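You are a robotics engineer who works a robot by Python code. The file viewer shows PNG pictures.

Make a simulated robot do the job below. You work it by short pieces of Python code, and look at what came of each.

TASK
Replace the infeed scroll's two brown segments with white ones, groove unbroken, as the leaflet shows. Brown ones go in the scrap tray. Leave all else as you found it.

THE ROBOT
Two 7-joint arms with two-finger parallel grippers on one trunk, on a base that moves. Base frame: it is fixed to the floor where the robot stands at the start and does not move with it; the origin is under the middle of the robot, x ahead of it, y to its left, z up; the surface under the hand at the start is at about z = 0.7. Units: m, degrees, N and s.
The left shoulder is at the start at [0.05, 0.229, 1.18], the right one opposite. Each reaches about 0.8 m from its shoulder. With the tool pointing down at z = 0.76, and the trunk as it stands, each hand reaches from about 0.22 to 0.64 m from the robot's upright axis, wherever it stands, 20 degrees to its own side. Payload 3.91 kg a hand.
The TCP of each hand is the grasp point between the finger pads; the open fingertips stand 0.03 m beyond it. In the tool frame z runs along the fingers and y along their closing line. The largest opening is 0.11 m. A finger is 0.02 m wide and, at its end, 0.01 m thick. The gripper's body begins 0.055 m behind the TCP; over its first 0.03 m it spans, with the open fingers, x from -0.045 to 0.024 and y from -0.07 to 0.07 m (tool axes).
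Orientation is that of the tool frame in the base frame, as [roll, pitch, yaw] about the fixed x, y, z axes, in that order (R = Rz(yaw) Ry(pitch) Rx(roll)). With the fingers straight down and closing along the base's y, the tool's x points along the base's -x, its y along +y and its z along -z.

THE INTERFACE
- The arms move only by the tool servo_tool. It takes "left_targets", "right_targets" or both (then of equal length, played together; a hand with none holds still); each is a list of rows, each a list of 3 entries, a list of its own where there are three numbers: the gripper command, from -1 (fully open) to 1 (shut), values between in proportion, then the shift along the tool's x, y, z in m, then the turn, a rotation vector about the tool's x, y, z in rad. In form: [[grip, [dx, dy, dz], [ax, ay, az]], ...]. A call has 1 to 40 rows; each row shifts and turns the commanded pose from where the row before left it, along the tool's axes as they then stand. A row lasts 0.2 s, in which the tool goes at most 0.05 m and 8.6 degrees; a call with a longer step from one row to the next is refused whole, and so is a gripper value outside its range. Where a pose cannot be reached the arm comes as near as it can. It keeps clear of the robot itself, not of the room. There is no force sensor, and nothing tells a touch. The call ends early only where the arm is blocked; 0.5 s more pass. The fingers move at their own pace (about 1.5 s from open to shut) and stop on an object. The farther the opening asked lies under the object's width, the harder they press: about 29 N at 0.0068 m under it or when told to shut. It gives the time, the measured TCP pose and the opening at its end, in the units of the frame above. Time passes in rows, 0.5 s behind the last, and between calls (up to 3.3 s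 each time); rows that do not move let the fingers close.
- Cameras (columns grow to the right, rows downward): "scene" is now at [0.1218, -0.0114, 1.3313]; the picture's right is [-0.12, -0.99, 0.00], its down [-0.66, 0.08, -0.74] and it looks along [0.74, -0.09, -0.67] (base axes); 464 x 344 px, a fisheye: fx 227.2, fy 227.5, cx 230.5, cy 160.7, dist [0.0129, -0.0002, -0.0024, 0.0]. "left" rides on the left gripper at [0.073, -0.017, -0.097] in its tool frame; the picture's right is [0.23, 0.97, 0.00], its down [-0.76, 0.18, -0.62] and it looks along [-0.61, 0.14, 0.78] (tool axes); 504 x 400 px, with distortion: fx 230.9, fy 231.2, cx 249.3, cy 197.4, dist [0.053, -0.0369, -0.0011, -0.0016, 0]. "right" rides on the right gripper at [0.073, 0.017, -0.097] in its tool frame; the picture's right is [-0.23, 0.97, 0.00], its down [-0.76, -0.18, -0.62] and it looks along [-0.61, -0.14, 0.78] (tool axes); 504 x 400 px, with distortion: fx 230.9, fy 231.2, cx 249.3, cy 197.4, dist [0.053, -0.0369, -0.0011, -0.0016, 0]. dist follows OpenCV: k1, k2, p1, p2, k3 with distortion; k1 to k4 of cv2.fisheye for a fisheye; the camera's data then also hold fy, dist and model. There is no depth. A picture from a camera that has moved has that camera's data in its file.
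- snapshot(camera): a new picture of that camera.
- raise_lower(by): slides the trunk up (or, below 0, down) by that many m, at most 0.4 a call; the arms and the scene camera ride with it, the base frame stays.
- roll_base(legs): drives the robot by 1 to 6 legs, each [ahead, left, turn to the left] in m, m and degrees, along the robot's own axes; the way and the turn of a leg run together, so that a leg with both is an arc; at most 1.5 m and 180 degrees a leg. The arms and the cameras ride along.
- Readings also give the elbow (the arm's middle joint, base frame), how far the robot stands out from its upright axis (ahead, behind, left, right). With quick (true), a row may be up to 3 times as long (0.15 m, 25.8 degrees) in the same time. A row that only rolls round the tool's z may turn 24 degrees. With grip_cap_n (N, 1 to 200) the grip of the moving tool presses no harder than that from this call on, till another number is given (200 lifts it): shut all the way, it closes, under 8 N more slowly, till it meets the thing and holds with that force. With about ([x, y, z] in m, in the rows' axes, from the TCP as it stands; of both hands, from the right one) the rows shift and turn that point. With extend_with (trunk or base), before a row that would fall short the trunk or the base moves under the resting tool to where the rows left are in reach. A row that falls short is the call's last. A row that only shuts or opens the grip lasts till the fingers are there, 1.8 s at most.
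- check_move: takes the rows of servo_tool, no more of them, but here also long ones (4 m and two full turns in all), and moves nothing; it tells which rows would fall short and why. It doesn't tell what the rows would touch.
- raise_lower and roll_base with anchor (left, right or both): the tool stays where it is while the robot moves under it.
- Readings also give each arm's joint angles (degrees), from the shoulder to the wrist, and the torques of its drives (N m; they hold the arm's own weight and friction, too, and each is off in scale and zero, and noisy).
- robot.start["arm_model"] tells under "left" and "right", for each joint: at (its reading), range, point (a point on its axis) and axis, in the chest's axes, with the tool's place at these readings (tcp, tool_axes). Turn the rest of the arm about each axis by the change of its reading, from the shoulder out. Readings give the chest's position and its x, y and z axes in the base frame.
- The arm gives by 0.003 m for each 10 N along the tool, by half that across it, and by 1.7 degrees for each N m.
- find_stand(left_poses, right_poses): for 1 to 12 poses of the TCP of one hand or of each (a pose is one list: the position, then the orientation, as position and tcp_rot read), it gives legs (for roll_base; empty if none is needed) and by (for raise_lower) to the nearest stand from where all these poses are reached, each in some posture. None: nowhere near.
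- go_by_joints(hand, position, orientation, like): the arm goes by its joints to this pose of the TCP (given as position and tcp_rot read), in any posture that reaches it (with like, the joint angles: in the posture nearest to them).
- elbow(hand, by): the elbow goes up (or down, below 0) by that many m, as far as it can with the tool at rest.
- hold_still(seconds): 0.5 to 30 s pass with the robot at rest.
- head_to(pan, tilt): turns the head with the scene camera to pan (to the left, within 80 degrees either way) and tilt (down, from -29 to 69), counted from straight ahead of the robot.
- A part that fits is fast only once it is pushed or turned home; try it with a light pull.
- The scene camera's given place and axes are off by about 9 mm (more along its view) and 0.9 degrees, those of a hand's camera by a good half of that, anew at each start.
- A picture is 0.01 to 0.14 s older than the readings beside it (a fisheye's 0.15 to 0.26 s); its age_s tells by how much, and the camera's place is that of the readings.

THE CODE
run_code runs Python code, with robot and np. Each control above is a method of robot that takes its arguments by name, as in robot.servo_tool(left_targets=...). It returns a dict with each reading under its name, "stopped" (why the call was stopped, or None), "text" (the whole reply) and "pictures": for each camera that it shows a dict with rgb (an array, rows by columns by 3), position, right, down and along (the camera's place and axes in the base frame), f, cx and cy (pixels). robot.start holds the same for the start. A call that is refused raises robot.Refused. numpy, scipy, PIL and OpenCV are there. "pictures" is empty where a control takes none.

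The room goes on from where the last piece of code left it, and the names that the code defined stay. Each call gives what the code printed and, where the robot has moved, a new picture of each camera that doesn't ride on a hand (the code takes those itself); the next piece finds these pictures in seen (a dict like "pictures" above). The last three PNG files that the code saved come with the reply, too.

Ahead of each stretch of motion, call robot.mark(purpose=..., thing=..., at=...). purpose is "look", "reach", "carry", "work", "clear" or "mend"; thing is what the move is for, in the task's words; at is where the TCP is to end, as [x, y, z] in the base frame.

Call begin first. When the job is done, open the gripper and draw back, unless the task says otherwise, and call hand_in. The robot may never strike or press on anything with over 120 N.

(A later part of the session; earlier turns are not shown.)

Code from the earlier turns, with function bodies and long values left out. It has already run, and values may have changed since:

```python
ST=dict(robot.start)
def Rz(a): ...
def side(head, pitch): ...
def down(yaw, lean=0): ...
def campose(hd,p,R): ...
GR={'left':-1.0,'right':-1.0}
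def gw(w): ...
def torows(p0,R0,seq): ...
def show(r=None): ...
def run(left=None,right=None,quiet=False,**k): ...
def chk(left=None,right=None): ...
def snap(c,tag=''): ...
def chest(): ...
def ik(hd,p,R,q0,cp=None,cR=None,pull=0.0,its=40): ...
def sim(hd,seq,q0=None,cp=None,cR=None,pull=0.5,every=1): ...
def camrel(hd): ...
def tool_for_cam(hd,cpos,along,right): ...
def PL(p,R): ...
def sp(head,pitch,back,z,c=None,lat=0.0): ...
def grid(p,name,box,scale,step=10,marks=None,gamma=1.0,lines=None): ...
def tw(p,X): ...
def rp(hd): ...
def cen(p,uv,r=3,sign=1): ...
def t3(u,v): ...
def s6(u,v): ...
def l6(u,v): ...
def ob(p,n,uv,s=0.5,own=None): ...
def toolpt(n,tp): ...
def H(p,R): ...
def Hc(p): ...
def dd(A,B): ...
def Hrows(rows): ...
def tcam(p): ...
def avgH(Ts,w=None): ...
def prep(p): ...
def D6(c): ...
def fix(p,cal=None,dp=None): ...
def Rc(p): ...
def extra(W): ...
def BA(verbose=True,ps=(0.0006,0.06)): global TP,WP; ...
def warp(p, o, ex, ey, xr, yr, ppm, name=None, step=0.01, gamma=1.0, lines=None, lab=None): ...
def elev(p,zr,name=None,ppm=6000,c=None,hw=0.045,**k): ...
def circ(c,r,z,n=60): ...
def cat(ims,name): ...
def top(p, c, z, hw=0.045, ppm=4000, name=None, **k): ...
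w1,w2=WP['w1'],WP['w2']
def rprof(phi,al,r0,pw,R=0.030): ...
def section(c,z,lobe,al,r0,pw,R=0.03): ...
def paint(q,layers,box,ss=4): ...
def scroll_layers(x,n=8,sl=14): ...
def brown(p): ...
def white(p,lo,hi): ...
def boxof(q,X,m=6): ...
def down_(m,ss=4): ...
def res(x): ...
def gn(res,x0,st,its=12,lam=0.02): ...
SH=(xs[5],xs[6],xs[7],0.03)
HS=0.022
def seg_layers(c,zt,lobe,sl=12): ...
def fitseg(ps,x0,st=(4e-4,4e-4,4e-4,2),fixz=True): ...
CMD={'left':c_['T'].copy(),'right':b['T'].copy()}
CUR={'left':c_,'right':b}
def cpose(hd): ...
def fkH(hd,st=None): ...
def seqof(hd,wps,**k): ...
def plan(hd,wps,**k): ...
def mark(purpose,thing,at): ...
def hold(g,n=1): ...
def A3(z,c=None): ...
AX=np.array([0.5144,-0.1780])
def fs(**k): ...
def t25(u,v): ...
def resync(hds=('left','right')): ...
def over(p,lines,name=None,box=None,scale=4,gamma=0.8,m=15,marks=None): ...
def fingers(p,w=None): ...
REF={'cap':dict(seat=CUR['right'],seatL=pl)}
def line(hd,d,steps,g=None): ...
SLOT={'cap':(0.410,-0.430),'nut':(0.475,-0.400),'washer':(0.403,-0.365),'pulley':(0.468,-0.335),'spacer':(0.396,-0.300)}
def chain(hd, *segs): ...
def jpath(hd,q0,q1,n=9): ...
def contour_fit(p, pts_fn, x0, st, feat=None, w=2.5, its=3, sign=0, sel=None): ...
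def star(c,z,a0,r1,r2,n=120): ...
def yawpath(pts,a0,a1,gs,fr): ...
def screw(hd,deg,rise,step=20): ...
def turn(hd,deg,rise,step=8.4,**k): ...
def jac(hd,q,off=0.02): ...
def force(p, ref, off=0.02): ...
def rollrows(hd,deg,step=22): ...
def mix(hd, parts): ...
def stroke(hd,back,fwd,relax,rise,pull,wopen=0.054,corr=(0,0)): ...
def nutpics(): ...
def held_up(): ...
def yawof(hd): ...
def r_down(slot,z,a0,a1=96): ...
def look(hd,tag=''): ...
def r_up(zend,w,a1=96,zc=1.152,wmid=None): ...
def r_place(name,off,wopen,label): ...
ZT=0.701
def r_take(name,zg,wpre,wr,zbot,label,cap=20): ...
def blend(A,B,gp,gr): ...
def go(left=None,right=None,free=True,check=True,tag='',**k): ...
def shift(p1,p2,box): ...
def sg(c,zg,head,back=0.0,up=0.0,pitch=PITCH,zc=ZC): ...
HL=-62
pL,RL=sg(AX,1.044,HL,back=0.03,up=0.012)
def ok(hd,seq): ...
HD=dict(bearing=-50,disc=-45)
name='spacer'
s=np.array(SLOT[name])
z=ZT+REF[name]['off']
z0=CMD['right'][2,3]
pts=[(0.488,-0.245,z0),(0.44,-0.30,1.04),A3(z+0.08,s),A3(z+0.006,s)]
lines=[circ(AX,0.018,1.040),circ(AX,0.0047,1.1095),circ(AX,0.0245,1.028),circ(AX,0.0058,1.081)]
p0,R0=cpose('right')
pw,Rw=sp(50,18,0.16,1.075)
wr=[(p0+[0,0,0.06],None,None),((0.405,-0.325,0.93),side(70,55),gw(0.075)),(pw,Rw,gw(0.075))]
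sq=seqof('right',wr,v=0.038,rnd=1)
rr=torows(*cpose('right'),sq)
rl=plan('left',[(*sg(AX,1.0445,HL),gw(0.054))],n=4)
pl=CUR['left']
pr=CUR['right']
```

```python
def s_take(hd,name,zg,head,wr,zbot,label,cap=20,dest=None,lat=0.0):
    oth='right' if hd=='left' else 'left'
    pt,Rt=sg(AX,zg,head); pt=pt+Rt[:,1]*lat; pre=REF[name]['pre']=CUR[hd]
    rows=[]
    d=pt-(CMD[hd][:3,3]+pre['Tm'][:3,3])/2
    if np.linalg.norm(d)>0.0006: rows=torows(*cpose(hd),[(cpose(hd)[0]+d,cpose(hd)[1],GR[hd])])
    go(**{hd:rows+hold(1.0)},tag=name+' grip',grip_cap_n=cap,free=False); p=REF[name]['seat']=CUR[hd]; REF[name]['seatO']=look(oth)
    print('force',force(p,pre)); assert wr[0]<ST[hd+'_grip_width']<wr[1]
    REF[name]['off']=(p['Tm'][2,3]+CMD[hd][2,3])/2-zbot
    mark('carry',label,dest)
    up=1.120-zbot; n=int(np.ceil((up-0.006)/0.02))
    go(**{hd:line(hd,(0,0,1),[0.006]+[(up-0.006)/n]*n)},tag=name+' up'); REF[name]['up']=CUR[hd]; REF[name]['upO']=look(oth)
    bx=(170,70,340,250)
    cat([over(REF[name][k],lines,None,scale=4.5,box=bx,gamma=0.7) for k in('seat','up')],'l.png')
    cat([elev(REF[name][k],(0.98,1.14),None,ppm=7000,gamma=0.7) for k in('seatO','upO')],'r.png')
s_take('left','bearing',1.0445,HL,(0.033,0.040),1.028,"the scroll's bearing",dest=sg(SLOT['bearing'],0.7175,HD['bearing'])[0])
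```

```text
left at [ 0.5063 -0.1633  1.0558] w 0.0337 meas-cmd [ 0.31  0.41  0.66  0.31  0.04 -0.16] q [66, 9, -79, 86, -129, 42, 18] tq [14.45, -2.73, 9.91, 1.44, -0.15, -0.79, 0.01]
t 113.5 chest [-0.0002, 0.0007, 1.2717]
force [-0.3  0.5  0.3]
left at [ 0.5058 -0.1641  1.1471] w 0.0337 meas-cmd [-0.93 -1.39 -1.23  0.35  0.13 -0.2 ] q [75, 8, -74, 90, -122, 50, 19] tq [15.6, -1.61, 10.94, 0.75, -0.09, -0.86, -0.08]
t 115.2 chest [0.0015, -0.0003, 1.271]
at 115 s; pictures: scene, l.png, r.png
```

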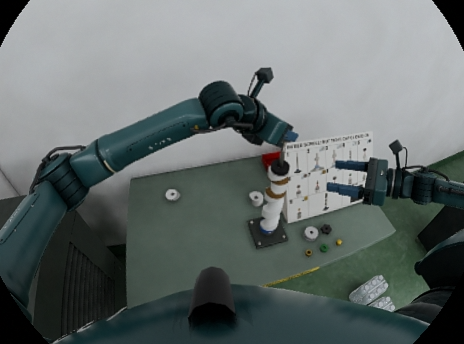

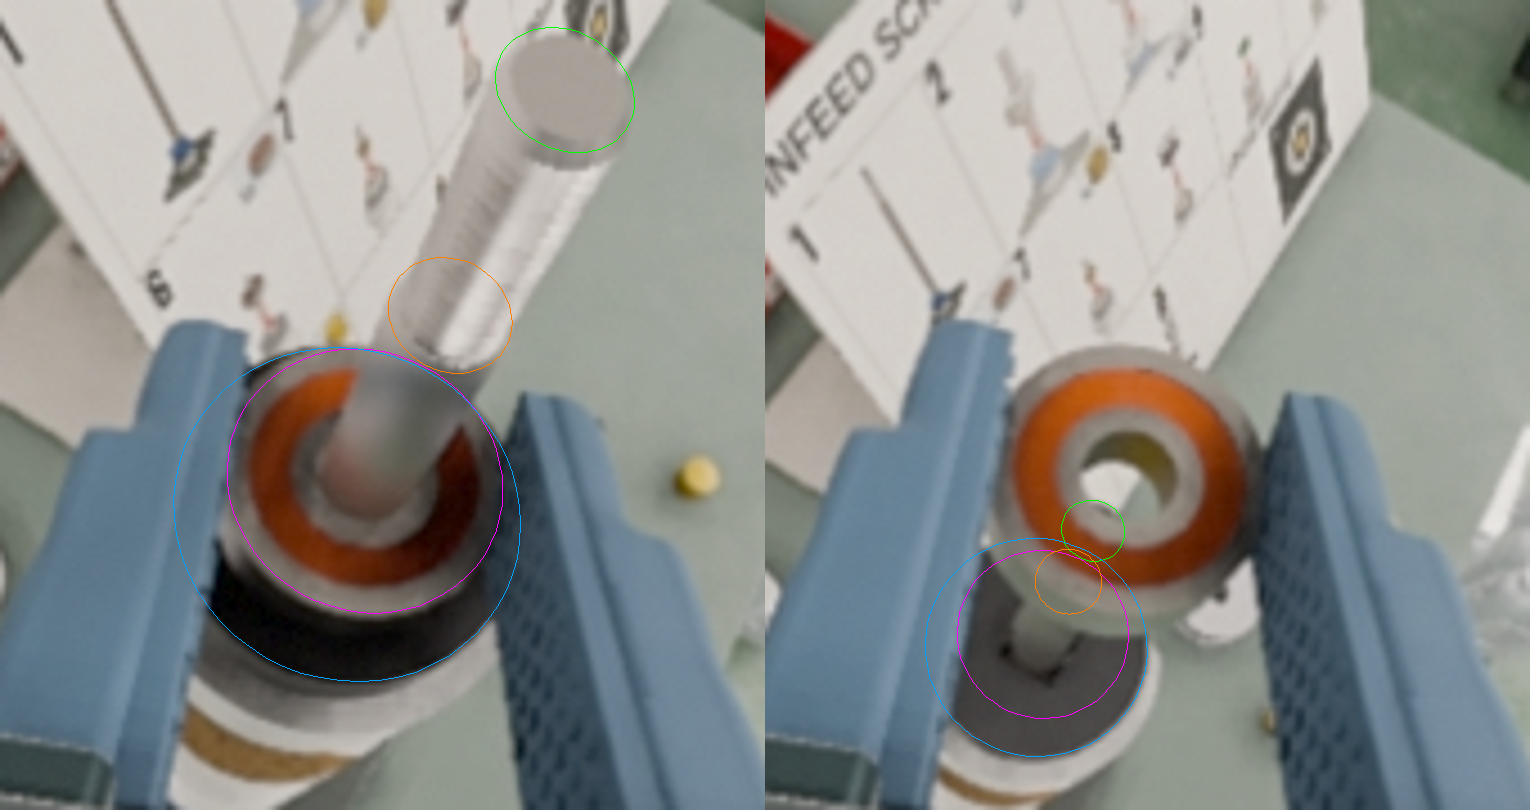

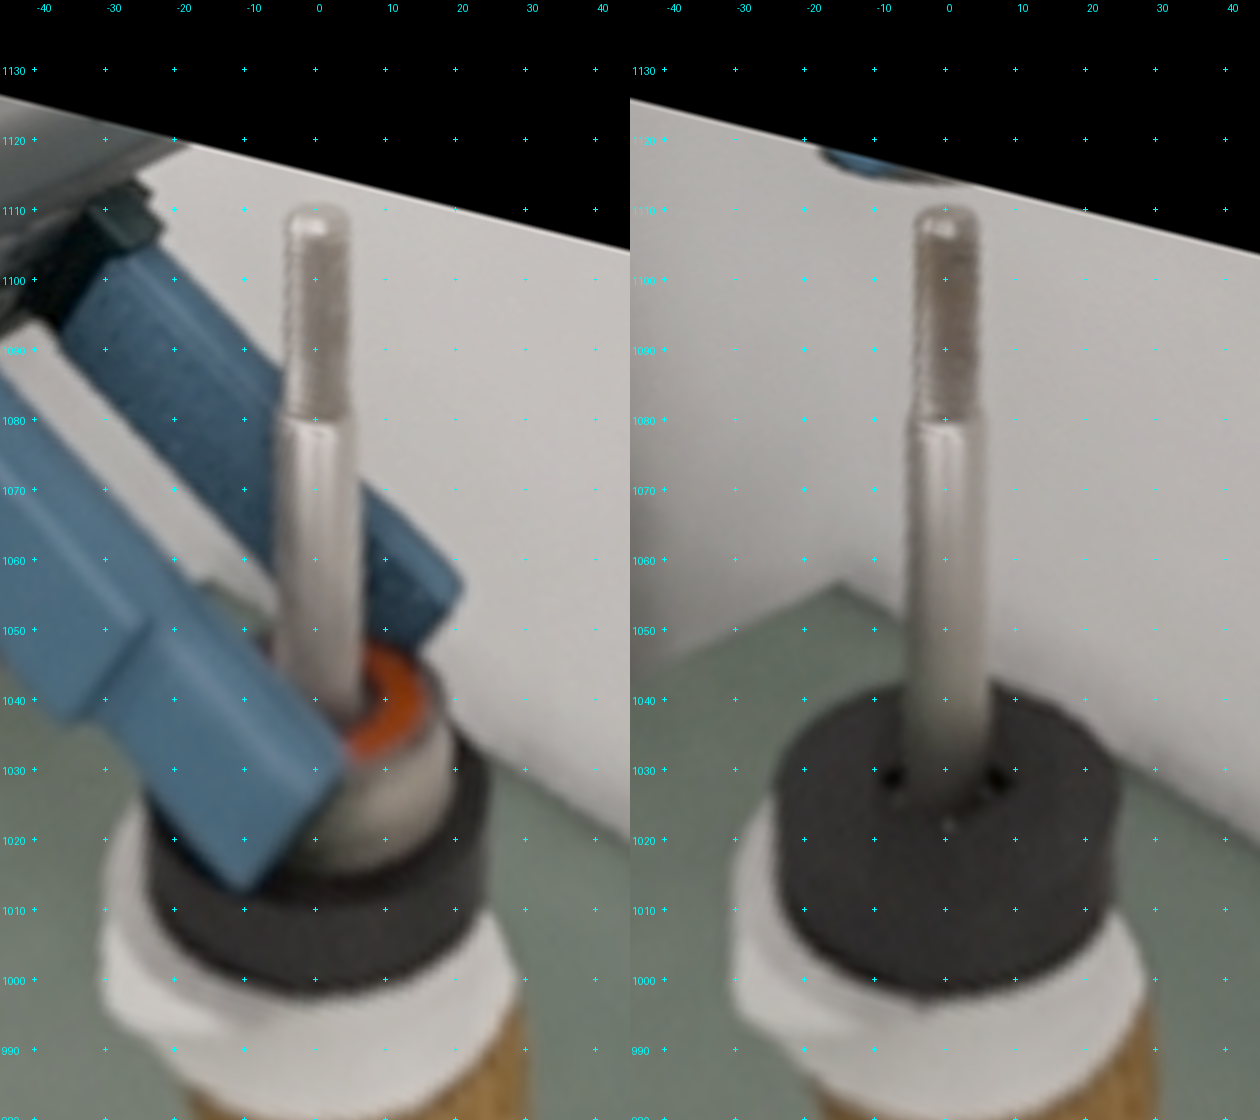

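```python
def head_of(hd):
    y=CMD[hd][:3,1]; return (np.degrees(np.arctan2(y[1],y[0]))+90+180)%360-180
def s_place(hd,name,wopen,label,head=None,via=None,slot=None):
    head=HD[name] if head is None else head; s=SLOT[name] if slot is None else slot; h0=head_of(hd)
    pt,Rt=sg(s,0,head); pt[2]=ZT+REF[name]['off']; p0,R0=cpose(hd); u=np.array([np.cos(np.radians(h0)),np.sin(np.radians(h0)),0])
    wps=(via if via is not None else [(p0-u*0.075,None)])+[(pt+[0,0,0.08],Rt),(pt+[0,0,0.006],Rt)]
    go(**{hd:plan(hd,wps,v=0.04,rnd=1.0)},tag=name+' low'); REF[name]['low']=CUR[hd]
    p0,R0=cpose(hd); dz=pt[2]-(p0[2]+CUR[hd]['Tm'][2,3])/2
    go(**{hd:plan(hd,[(p0+[0,0,dz],None)],n=2)+hold(GR[hd])+hold(gw(wopen))},tag=name+' free'); REF[name]['free']=CUR[hd]
    mark('clear',label,pt+[0,0,0.06])
    cat([over(REF[name][k],[],None,scale=4.5,box=(170,100,340,250),gamma=0.7) for k in('low','free')],'t.png')
s_place('left','bearing',0.058,"the scroll's bearing")
p0,R0=cpose('left')
mark('reach',"the scroll's end disc",sg(AX,1.0325,HL)[0])
wps=[(p0+[0,0,0.06],None),(*sg(AX,1.0325,HL,back=0.10,up=0.0),gw(0.068)),(*sg(AX,1.0325,HL,back=0.04,up=0.012),gw(0.068)),(*sg(AX,1.0325,HL,back=0.008,up=0.006),gw(0.068))]
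go(left=plan('left',wps,v=0.038,rnd=0.8),tag='disc hover'); REF['disc']=dict(hover=CUR['left']); pl=CUR['left']; pr=look('right')
lines=[circ(AX,0.0245,1.028),circ(AX,0.0047,1.1095),circ(AX,0.0245,1.016),circ(AX,0.0058,1.081)]
over(pl,lines+fingers(pl),'l.png',scale=5,box=(160,60,370,260)); elev(pr,(0.98,1.12),'r.png',ppm=7000,gamma=0.7,lines=lines+fingers(pl),hw=0.07)
```

```text
left at [0.4901 0.0702 0.7369] w 0.0337 meas-cmd [ 0.83  3.56  2.37  0.1  -0.05 -0.22] q [39, 26, -91, 61, -138, -5, 12] tq [11.19, 0.81, 6.91, 1.37, -0.05, -0.83, -0.06]
t 118.6 chest [0.0004, 0.0003, 1.2698]
left at [0.4906 0.0701 0.7287] w 0.0578 meas-cmd [ 0.98 -0.33 -0.25  0.07 -0.13 -0.17] q [40, 24, -93, 58, -137, -7, 12] tq [11.37, 0.72, 6.13, 1.18, 0.06, -0.81, -0.04]
t 119.9 chest [0.0004, 0.0002, 1.2698]
left at [ 0.5024 -0.1573  1.0489] w 0.0682 meas-cmd [-0.69 -1.11 -1.41  0.41  0.08 -0.14] q [59, 8, -71, 88, -132, 46, 12] tq [13.55, -2.74, 9.33, 1.93, -0.16, -0.94, 0.03]
t 123.0 chest [0.0, 0.0007, 1.2706]
at 123 s; pictures: scene, t.png, l.png, r.png
```

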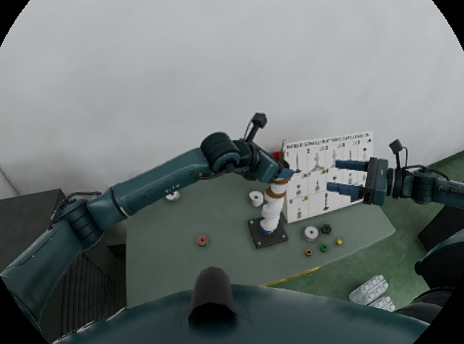

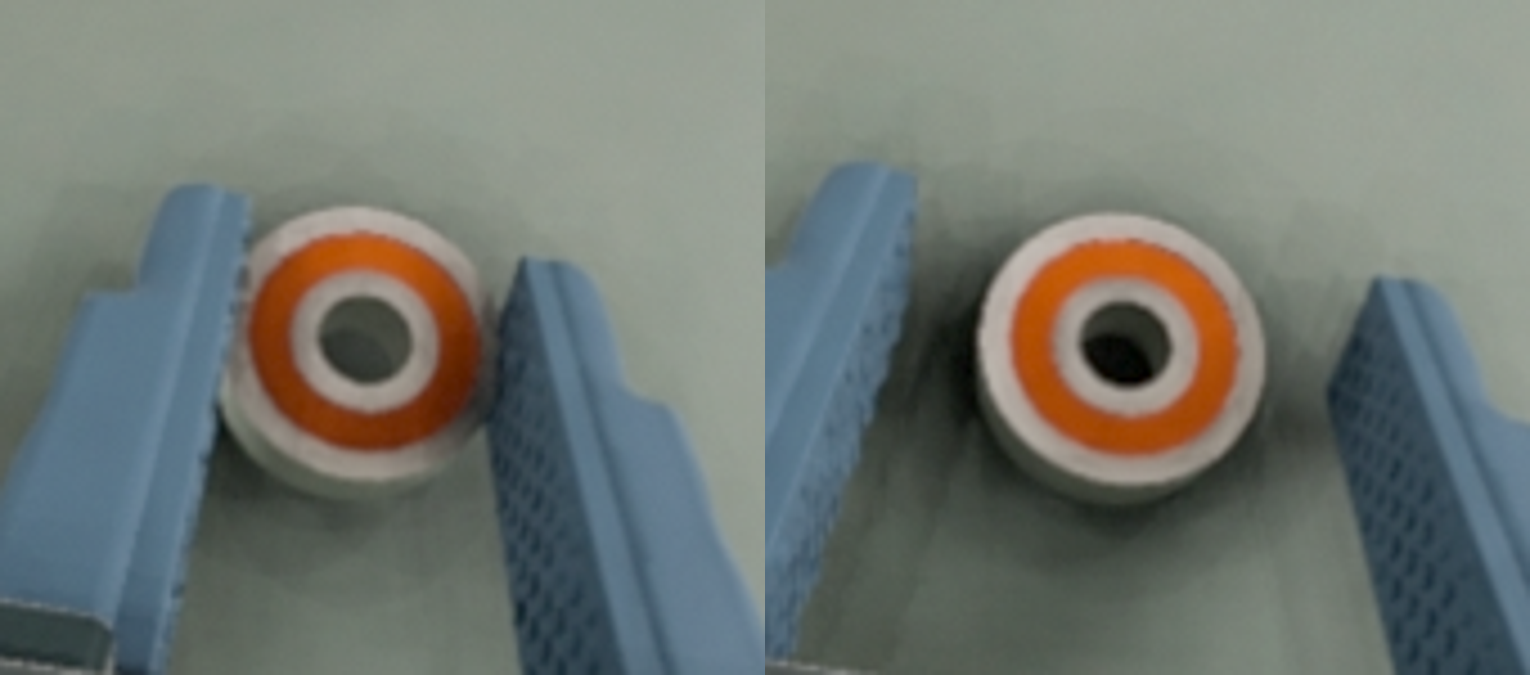

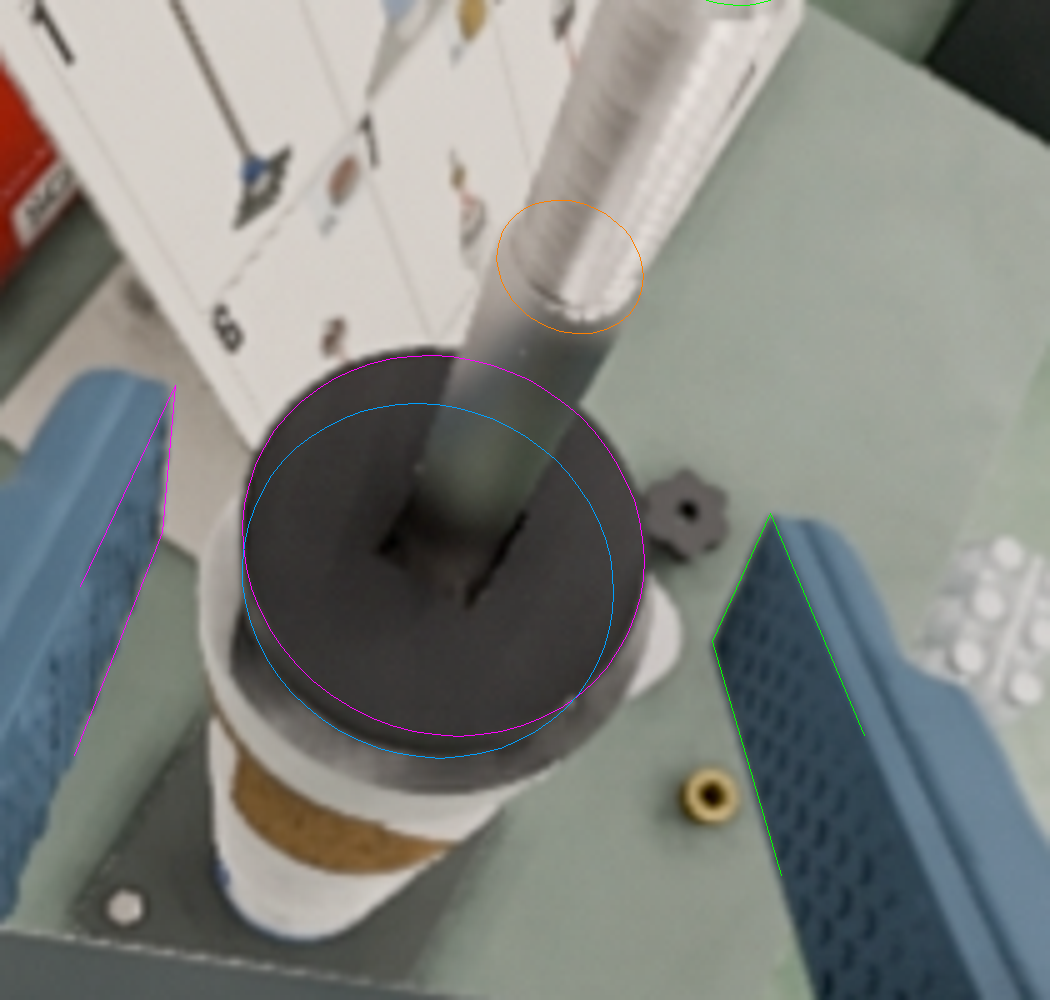

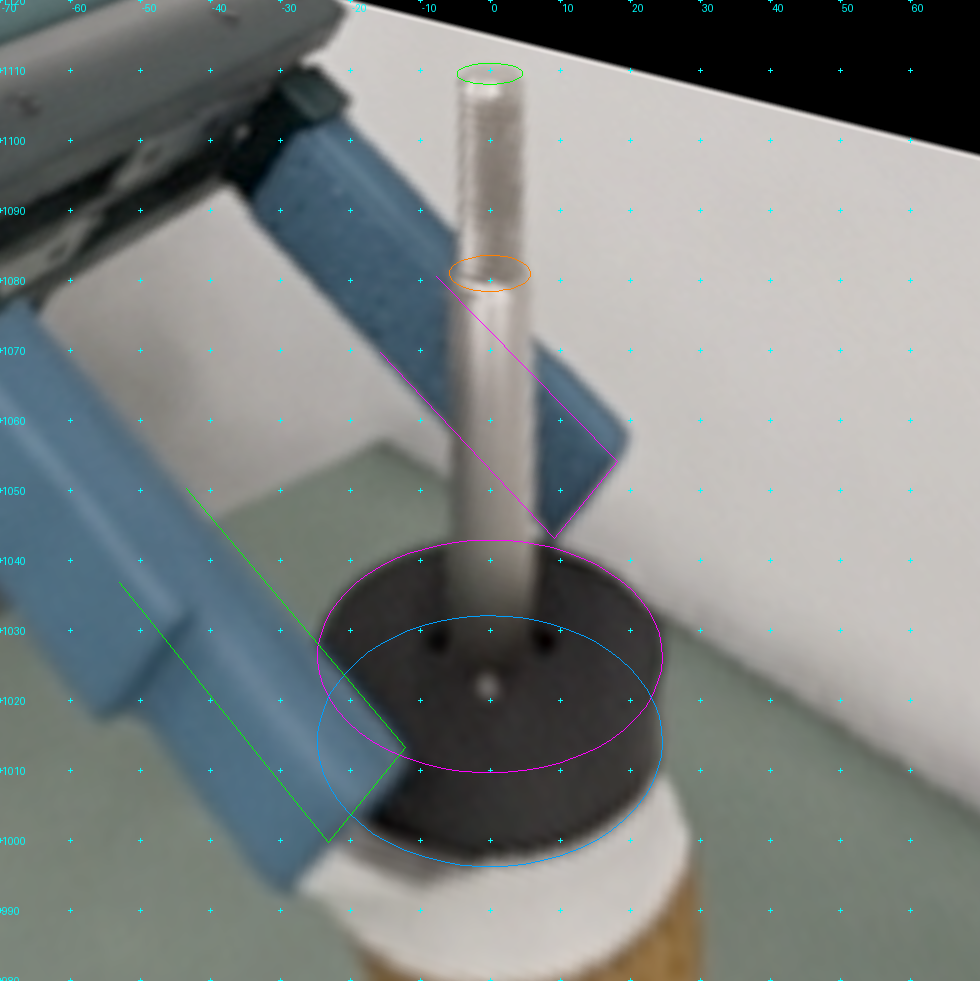

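```python
s_take('left','disc',1.0332,HL,(0.044,0.051),1.0165,"the scroll's end disc",dest=sg(SLOT['disc'],0.7175,HD['disc'])[0])
```

```text
left at [ 0.5068 -0.1634  1.0448] w 0.0487 meas-cmd [-0.08  0.14 -1.67  0.29  0.24 -0.  ] q [59, 7, -72, 85, -132, 46, 11] tq [14.18, -3.46, 9.19, 1.67, -0.16, -0.78, -0.02]
t 124.2 chest [0.0, 0.0006, 1.2706]
force [-0.2  0.5 -0.4]
left at [ 0.5059 -0.1633  1.1482] w 0.0487 meas-cmd [-1.54  0.17 -0.19  0.33  0.24 -0.11] q [68, 6, -66, 90, -126, 57, 14] tq [14.58, -2.95, 9.88, 1.2, -0.11, -0.99, -0.05]
t 125.8 chest [0.0, 0.0006, 1.2706]
at 126 s; pictures: scene, l.png, r.png
```

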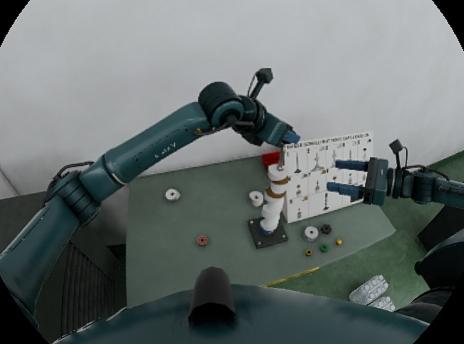

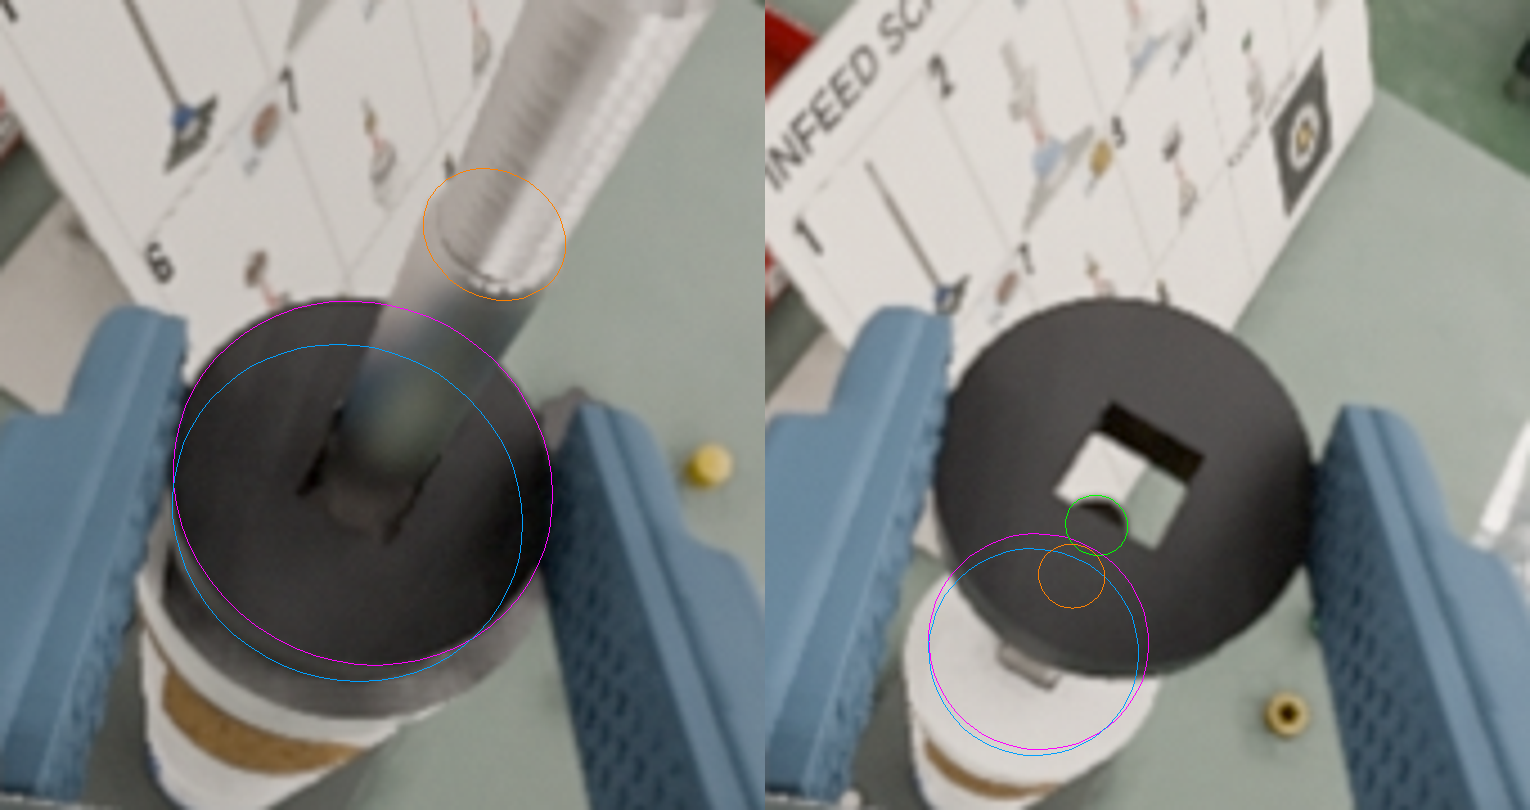

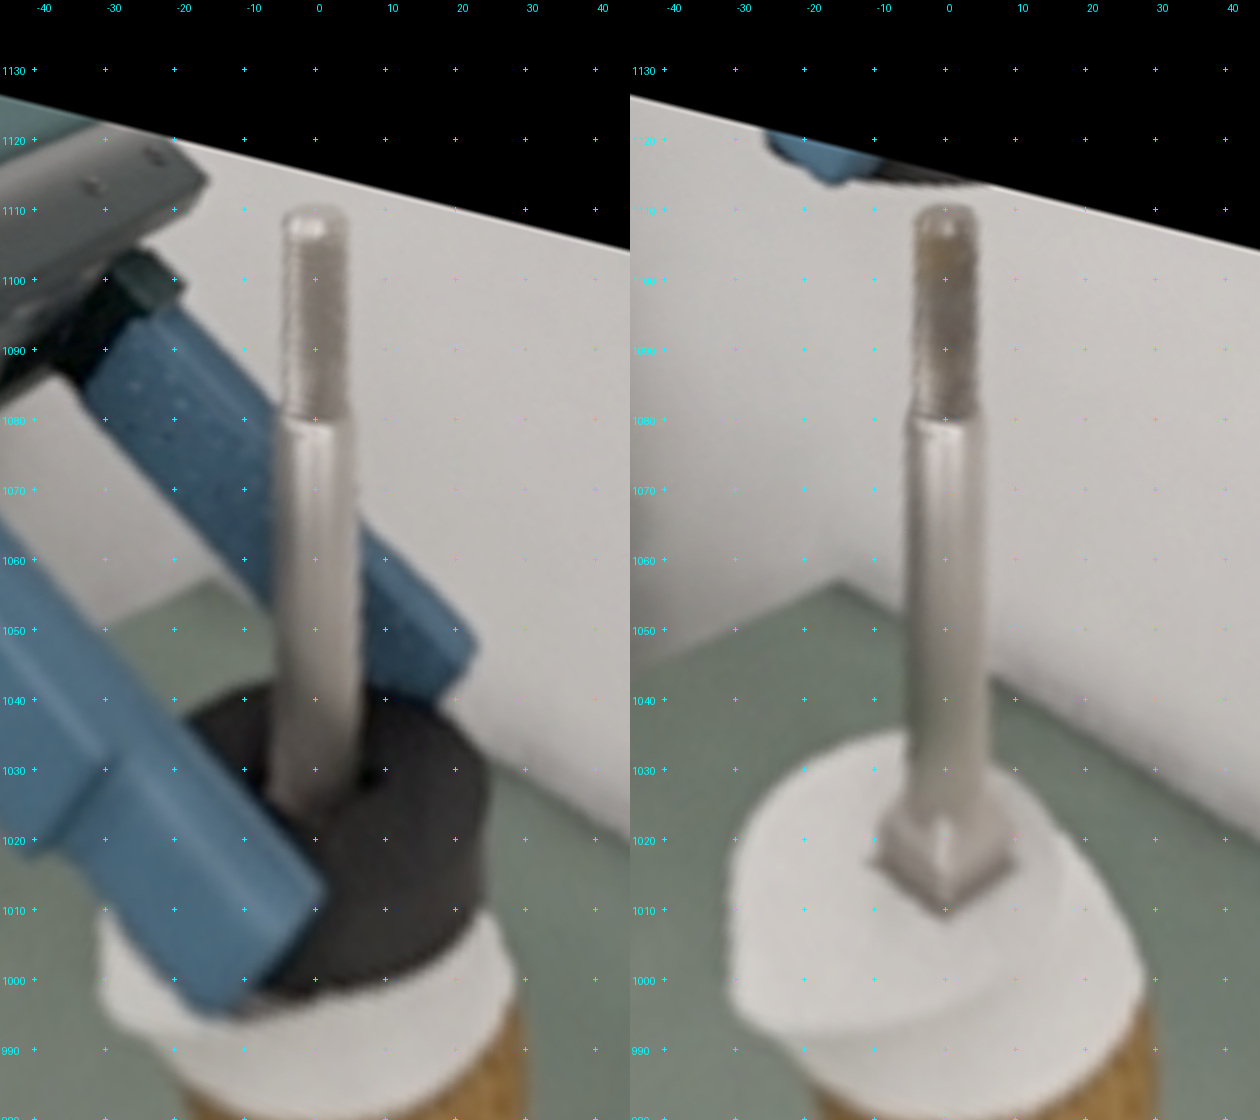

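```python
def padcontact(dh,zc,hc,pitch=35):
    # segment with mid lobe at 90 deg, bottom at z=0; tool heading dh; hc = height of the finger's lowest corner
    zg=hc+(0.03-zc)*np.sin(np.radians(pitch))+0.0094*np.cos(np.radians(pitch)); p,R=sg((0,0),zg,dh,zc=zc,pitch=pitch)
    X=np.concatenate([section((0,0),z,45+90*z/HS,*SH) for z in np.linspace(0,HS,45)]); Y=(X-p)@R; m=(np.abs(Y[:,0])<0.0094)&(Y[:,2]<0.03)
    u=np.array([np.cos(np.radians(dh)),np.sin(np.radians(dh)),0]); out=[]
    for s in(1,-1):
        for lo,hi in((0,0.011),(0.011,0.023)):
            k=m&(X[:,2]>=lo)&(X[:,2]<hi); i=np.argmax(np.where(k,s*Y[:,1],-1)); out.append('%.1f(s%.0f,h%.0f)'%(s*Y[i,1]*1e3,X[i]@u*1e3,X[i,2]*1e3))
    return round(zg,4),out
for zc in(0.02,0.016,0.013):
    for dh in(0,4,8,12,-4): print(zc,dh,padcontact(dh,zc,0.0025))
```

```text
0.02 0 (np.float64(0.0159), ['17.7(s2,h3)', '19.1(s-9,h22)', '30.0(s0,h8)', '30.0(s0,h11)'])
0.02 4 (np.float64(0.0159), ['18.0(s3,h3)', '18.6(s-6,h22)', '30.0(s0,h10)', '30.0(s-0,h12)'])
0.02 8 (np.float64(0.0159), ['18.4(s3,h3)', '18.2(s-6,h22)', '30.0(s0,h10)', '30.0(s0,h22)'])
0.02 12 (np.float64(0.0159), ['18.4(s2,h4)', '17.8(s-5,h22)', '30.0(s0,h9)', '30.0(s-0,h12)'])
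0.02 -4 (np.float64(0.0159), ['17.3(s3,h4)', '19.8(s-10,h22)', '30.0(s0,h10)', '30.0(s0,h21)'])
0.016 0 (np.float64(0.0182), ['17.8(s6,h3)', '19.1(s-9,h22)', '30.0(s0,h8)', '30.0(s0,h11)'])
0.016 4 (np.float64(0.0182), ['18.1(s6,h3)', '18.6(s-6,h22)', '30.0(s0,h10)', '30.0(s-0,h12)'])
0.016 8 (np.float64(0.0182), ['18.3(s5,h4)', '18.2(s-6,h22)', '30.0(s0,h10)', '30.0(s0,h22)'])
0.016 12 (np.float64(0.0182), ['18.8(s6,h4)', '17.8(s-5,h22)', '30.0(s0,h9)', '30.0(s-0,h12)'])
0.016 -4 (np.float64(0.0182), ['17.2(s6,h4)', '19.8(s-10,h22)', '30.0(s0,h10)', '30.0(s0,h21)'])
0.013 0 (np.float64(0.02), ['17.4(s8,h4)', '19.1(s-9,h22)', '30.0(s0,h8)', '30.0(s0,h11)'])
0.013 4 (np.float64(0.02), ['17.8(s8,h4)', '18.6(s-6,h22)', '30.0(s0,h10)', '30.0(s-0,h12)'])
0.013 8 (np.float64(0.02), ['18.6(s8,h3)', '18.2(s-6,h22)', '30.0(s0,h10)', '30.0(s0,h22)'])
0.013 12 (np.float64(0.02), ['18.8(s8,h4)', '17.8(s-5,h22)', '30.0(s0,h9)', '30.0(s-0,h12)'])
0.013 -4 (np.float64(0.02), ['17.1(s8,h3)', '19.8(s-10,h22)', '30.0(s0,h10)', '30.0(s0,h21)'])
at 126 s; pictures: none, as the robot has not moved
```

```python
for pitch,zc in((35,0.016),(35,0.02),(30,0.018)):
    for dh in(8,12,16,20): print(pitch,zc,dh,padcontact(180+dh,zc,0.0025,pitch))
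# search a stand for the segment work, the spares and the tray
def reach(hd,p,R,bx,by,bh,cz,q0):
    q,e=ik(hd,p,R,q0,np.array([bx,by,cz]),Rz(bh),pull=0.5,its=60); return q,e
QL=[60,20,-75,90,-120,45,10];QR=[60,50,-75,90,-90,45,-45]
tasks=[('left','B low',sg(AX,0.946,-70)),('left','B high',sg(AX,1.14,-76)),('left','w1',sg(w1,0.72,-70)),('left','w2',sg(w2,0.72,-34)),('left','tray1',sg((0.805,-0.29),0.735,-55,pitch=40)),('left','tray2',sg((0.865,-0.285),0.735,-52,pitch=40)),('left','regrip',sg((0.66,0.03),0.72,-100)),
 ('right','W low',sg(AX,0.968,14)),('right','W high',sg(AX,1.14,14)),('right','slotW',sg((0.46,-0.54),0.72,0))]
for st in[(0.10,-0.04,-25),(0.13,-0.06,-20),(0.14,-0.08,-25),(0.15,-0.05,-15)]:
    for cz in(1.08,1.0):
        cp=np.array([st[0],st[1],cz]); o=[]
        for hd,n,(p,R) in tasks:
            sh=cp+Rz(st[2])@np.array([0.05,0.229 if hd=='left' else -0.229,0]); o.append('%s %.2f'%(n,np.linalg.norm(p-R[:,2]*0.19-sh)))
        print(st,cz,' | '.join(o))
```

```text
35 0.016 8 (np.float64(0.0182), ['30.0(s-0,h10)', '30.0(s-0,h22)', '17.1(s-0,h7)', '18.2(s6,h22)'])
35 0.016 12 (np.float64(0.0182), ['30.0(s-0,h9)', '30.0(s0,h12)', '17.2(s-2,h8)', '17.8(s5,h22)'])
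35 0.016 16 (np.float64(0.0182), ['30.0(s-0,h10)', '30.0(s-0,h21)', '17.3(s0,h8)', '17.5(s3,h22)'])
35 0.016 20 (np.float64(0.0182), ['30.0(s-0,h8)', '30.0(s0,h11)', '17.5(s-0,h8)', '17.2(s3,h22)'])
35 0.02 8 (np.float64(0.0159), ['30.0(s-0,h10)', '30.0(s-0,h22)', '17.5(s-1,h5)', '18.2(s6,h22)'])
35 0.02 12 (np.float64(0.0159), ['30.0(s-0,h9)', '30.0(s0,h12)', '17.5(s-0,h6)', '17.8(s5,h22)'])
35 0.02 16 (np.float64(0.0159), ['30.0(s-0,h10)', '30.0(s-0,h21)', '17.8(s0,h5)', '17.5(s3,h22)'])
35 0.02 20 (np.float64(0.0159), ['30.0(s-0,h8)', '30.0(s0,h11)', '18.2(s-0,h5)', '17.2(s3,h22)'])
30 0.018 8 (np.float64(0.0166), ['30.0(s-0,h10)', '30.0(s-0,h22)', '17.2(s-1,h7)', '18.2(s6,h22)'])
30 0.018 12 (np.float64(0.0166), ['30.0(s-0,h9)', '30.0(s0,h12)', '17.4(s-2,h7)', '17.8(s5,h22)'])
30 0.018 16 (np.float64(0.0166), ['30.0(s-0,h10)', '30.0(s-0,h21)', '17.5(s-0,h7)', '17.5(s3,h22)'])
30 0.018 20 (np.float64(0.0166), ['30.0(s-0,h8)', '30.0(s0,h11)', '17.8(s0,h6)', '17.2(s3,h22)'])
(0.1, -0.04, -25) 1.08 B low 0.27 | B high 0.33 | w1 0.46 | w2 0.43 | tray1 0.60 | tray2 0.64 | regrip 0.51 | W low 0.30 | W high 0.35 | slotW 0.43
(0.1, -0.04, -25) 1.0 B low 0.28 | B high 0.38 | w1 0.42 | w2 0.39 | tray1 0.58 | tray2 0.62 | regrip 0.48 | W low 0.32 | W high 0.40 | slotW 0.40
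(0.13, -0.06, -20) 1.08 B low 0.25 | B high 0.32 | w1 0.44 | w2 0.42 | tray1 0.58 | tray2 0.63 | regrip 0.50 | W low 0.26 | W high 0.32 | slotW 0.39
(0.13, -0.06, -20) 1.0 B low 0.26 | B high 0.37 | w1 0.41 | w2 0.38 | tray1 0.56 | tray2 0.60 | regrip 0.47 | W low 0.27 | W high 0.37 | slotW 0.35
(0.14, -0.08, -25) 1.08 B low 0.21 | B high 0.29 | w1 0.41 | w2 0.41 | tray1 0.55 | tray2 0.59 | regrip 0.48 | W low 0.27 | W high 0.33 | slotW 0.39
(0.14, -0.08, -25) 1.0 B low 0.22 | B high 0.34 | w1 0.37 | w2 0.37 | tray1 0.52 | tray2 0.57 | regrip 0.45 | W low 0.29 | W high 0.38 | slotW 0.34
(0.15, -0.05, -15) 1.08 B low 0.26 | B high 0.33 | w1 0.45 | w2 0.41 | tray1 0.59 | tray2 0.63 | regrip 0.50 | W low 0.22 | W high 0.28 | slotW 0.38
(0.15, -0.05, -15) 1.0 B low 0.27 | B high 0.38 | w1 0.41 | w2 0.37 | tray1 0.57 | tray2 0.61 | regrip 0.46 | W low 0.24 | W high 0.34 | slotW 0.34
at 126 s; pictures: none, as the robot has not moved
```

```python
ZTOP=1.0165
SEG={'W1':dict(k=0,mid=97,head=14,zc=0.016,hg=0.0182,lat=-0.00585),'B1':dict(k=1,mid=7,head=-76,zc=0.016,hg=0.0182,lat=-0.00585),
     'W2':dict(k=2,mid=-83,head=21,zc=0.020,hg=0.0159,lat=0.00615),'B2':dict(k=3,mid=-173,head=-69,zc=0.020,hg=0.0159,lat=0.00615)}
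for s_ in SEG.values(): s_['zb']=ZTOP-(s_['k']+1)*HS
def segpose(n,back=0,up=0,c=None,zb=None,head=None):
    s_=SEG[n]; p,R=sg(AX if c is None else c,(s_['zb'] if zb is None else zb)+s_['hg'],s_['head'] if head is None else head,back,up,zc=s_['zc']); return p+R[:,1]*s_['lat'],R
def square(c,z,ang,a=0.014):
    t=np.radians(ang+45+90*np.arange(5)); P_=np.c_[c[0]+a/np.sqrt(2)*np.cos(t),c[1]+a/np.sqrt(2)*np.sin(t),np.full(5,z)]; return P_
def seglines(c,zb,mid): return [np.r_[s_,s_[:1]] for s_ in(section(c,zb+HS,mid+45,*SH),section(c,zb,mid-45,*SH))]+[square(c,zb+HS,mid)]
name='disc'; pt,Rt=sg(SLOT[name],0,HD[name]); pt[2]=ZT+REF[name]['off']; p0,R0=cpose('left'); u=np.array([np.cos(np.radians(HL)),np.sin(np.radians(HL)),0])
rl=plan('left',[(p0-u*0.075,None),(pt+[0,0,0.08],Rt),(pt+[0,0,0.006],Rt)],v=0.04,rnd=1.0)
wr=[(*segpose('W1',0.075,0.02),gw(0.074)),(*segpose('W1',0.008,0.006),gw(0.074))]
sq=seqof('right',wr,n=len(rl)-4,rnd=0.7); sim('right',sq,every=3)
rr=hold(GR['right'],4)+torows(*cpose('right'),sq)
go(left=rl,right=rr,tag='disc low/W1 hover'); REF[name]['low']=CUR['left']; REF['W1']=dict(hover=CUR['right'])
p0,R0=cpose('left'); dz=pt[2]-(p0[2]+CUR['left']['Tm'][2,3])/2
go(left=plan('left',[(p0+[0,0,dz],None)],n=2)+hold(GR['left'])+hold(gw(0.068)),tag='disc free'); REF[name]['free']=CUR['left']
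cat([over(REF[name][k],[],None,scale=4.5,box=(170,100,340,250),gamma=0.7) for k in('low','free')],'t.png')
pr=look('right'); over(pr,seglines(AX,SEG['W1']['zb'],97)+fingers(pr),'r.png',scale=5,box=(150,70,350,270),gamma=1.3)
```

```text
0 [ 0.413 -0.293  1.073] [  43.   95.  -74.  120.   10.   19. -120.] err 0.0 el [ 0.05 -0.54  1.28]
3 [ 0.419 -0.254  1.061] [  75.   90. -105.  131.    1.  -10. -106.] err 0.0 el [ 0.07 -0.54  1.26]
6 [ 0.424 -0.215  1.049] [  73.   77. -102.  137.    5.  -41. -100.] err 0.0 el [ 0.13 -0.53  1.24]
9 [ 0.458 -0.186  1.035] [ 72.  63. -99. 132.  10. -57. -98.] err 0.0 el [ 0.2  -0.5   1.22]
11 [ 0.493 -0.177  1.028] [ 72.  58. -98. 124.  13. -54. -99.] err 0.0 el [ 0.22 -0.48  1.21]
left at [0.4781 0.1732 0.733 ] w 0.0487 meas-cmd [-0.33  1.71 -1.67  0.08 -0.09  0.07] q [39, 38, -95, 65, -127, -12, 6] tq [10.24, 3.36, 6.86, 0.96, 0.1, -0.85, -0.08]
right at [ 0.4916 -0.1764  1.029 ] w 0.0751 meas-cmd [-0.98  1.1   1.26  0.24  0.14  0.42] q [70, 58, -95, 125, 14, -54, -101] tq [8.9, 1.74, 5.82, 2.35, -0.83, 0.1, 0.02]
t 129.5 chest [0.0001, 0.0004, 1.2686]
left at [0.4784 0.1725 0.7284] w 0.0676 meas-cmd [ 0.61 -1.22 -0.28  0.06  0.01  0.06] q [40, 37, -96, 64, -128, -13, 7] tq [10.59, 2.53, 6.31, 0.64, 0.06, -0.83, -0.01]
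t 130.9 chest [0.0001, 0.0004, 1.2685]
at 131 s; pictures: scene, t.png, r.png
```

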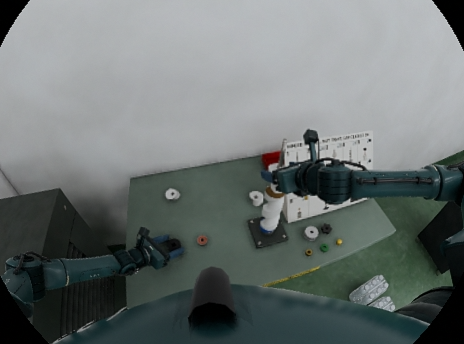

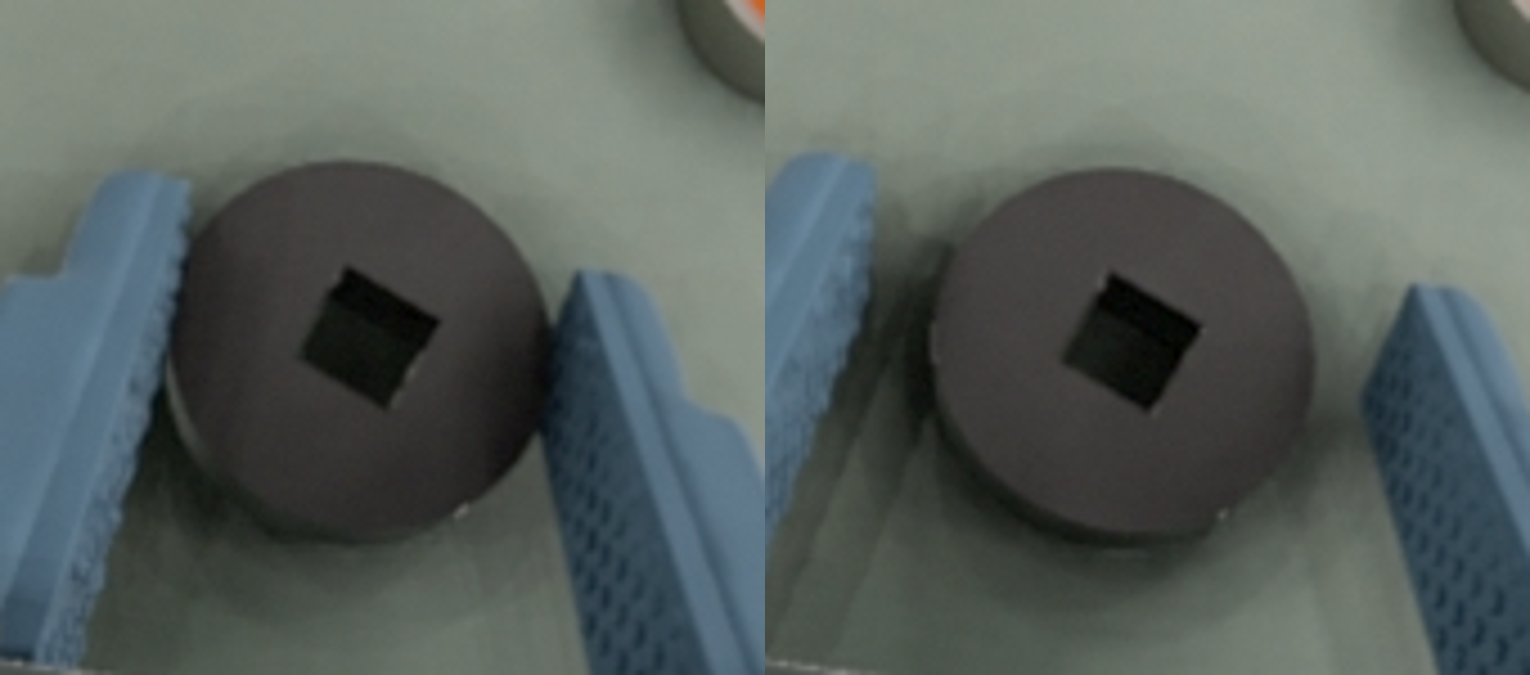

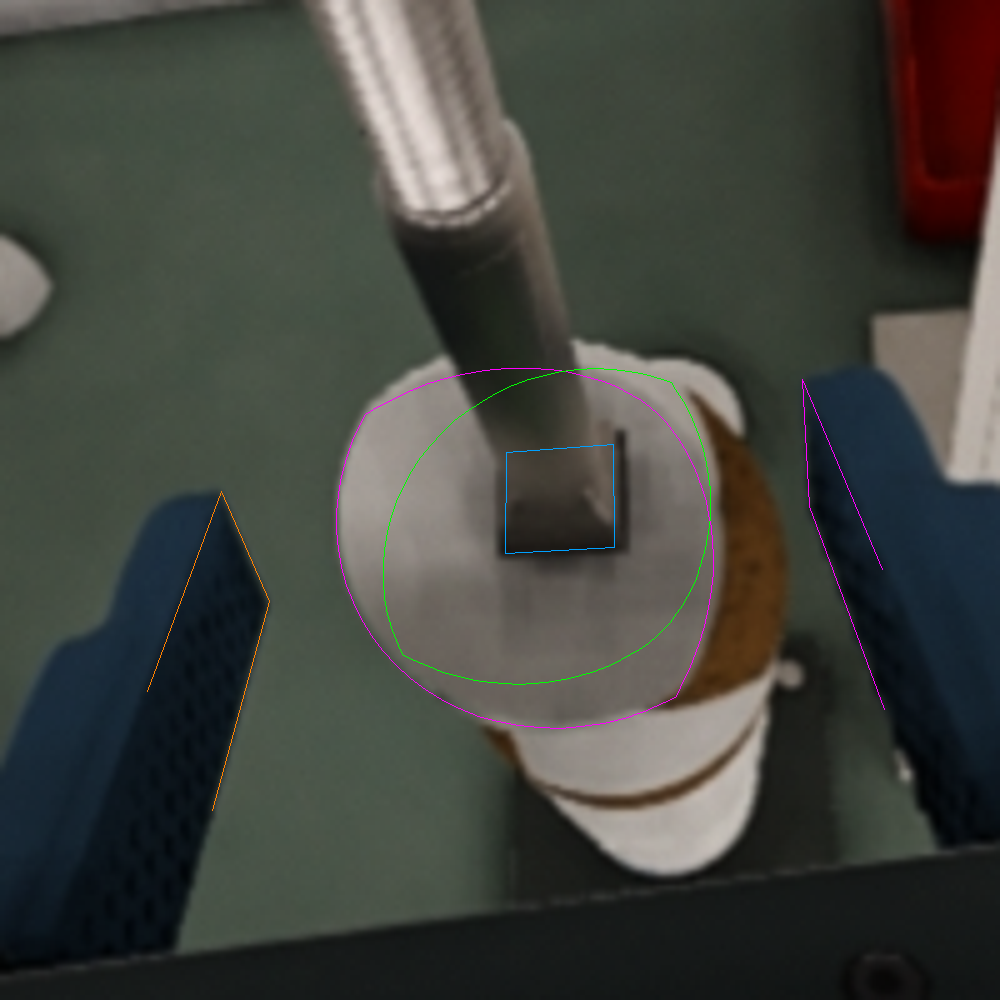

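```python
p0,R0=cpose('left'); pwl,Rwl=sp(-72,20,0.17,1.085)
wl=[(p0+[0,0,0.06],None,None),(pwl,Rwl,gw(0.075))]
sq=seqof('left',wl,v=0.04,rnd=1); sim('left',sq,every=3); print(ok('left',sq))
rl=torows(*cpose('left'),sq)
pt,Rt=segpose('W1'); rr=plan('right',[(pt,Rt,gw(0.068))],n=3)
mark('reach',"the scroll's top white segment",pt)
go(left=rl,right=rr,tag='W1 pre'); pl=CUR['left']; pr=CUR['right']
lines=seglines(AX,SEG['W1']['zb'],97)
over(pr,lines+fingers(pr),'r.png',scale=5,box=(150,70,350,270),gamma=1.2); elev(pl,(0.94,1.08),'l.png',ppm=7000,lines=lines+fingers(pr),hw=0.07)
```

```text
0 [0.478 0.173 0.747] [  40.   40.  -94.   69. -126.  -10.    4.] err 0.0 el [0.21 0.41 1.07]
3 [0.475 0.134 0.848] [  42.   48.  -85.   91. -123.    3.   -2.] err 0.0 el [0.2  0.45 1.1 ]
6 [0.47  0.074 0.943] [  53.   49.  -88.  103. -115.    8.   -5.] err 0.0 el [0.22 0.45 1.14]
9 [0.465 0.014 1.038] [  65.   45.  -89.  109. -102.   13.  -11.] err 0.0 el [0.26 0.44 1.17]
11 [ 0.462 -0.016  1.085] [ 69.  42. -87. 110. -94.  16. -16.] err 0.0 el [0.28 0.42 1.18]
OK
left at [ 0.4605 -0.0176  1.0858] w 0.0742 meas-cmd [-1.5  -1.43  0.87  0.14  0.3   0.11] q [88, 40, -110, 110, -103, 1, 4] tq [13.41, -1.24, 9.8, -0.25, -0.06, -1.08, -0.02]
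right at [ 0.5003 -0.1759  1.0209] w 0.0679 meas-cmd [ 0.06 -0.49 -1.06 -0.26  0.18 -0.08] q [69, 56, -95, 122, 13, -54, -101] tq [9.51, 1.62, 5.78, 2.09, -0.74, 0.09, -0.02]
t 133.9 chest [0.0007, -0.0, 1.2701]
at 134 s; pictures: scene, r.png, l.png
```

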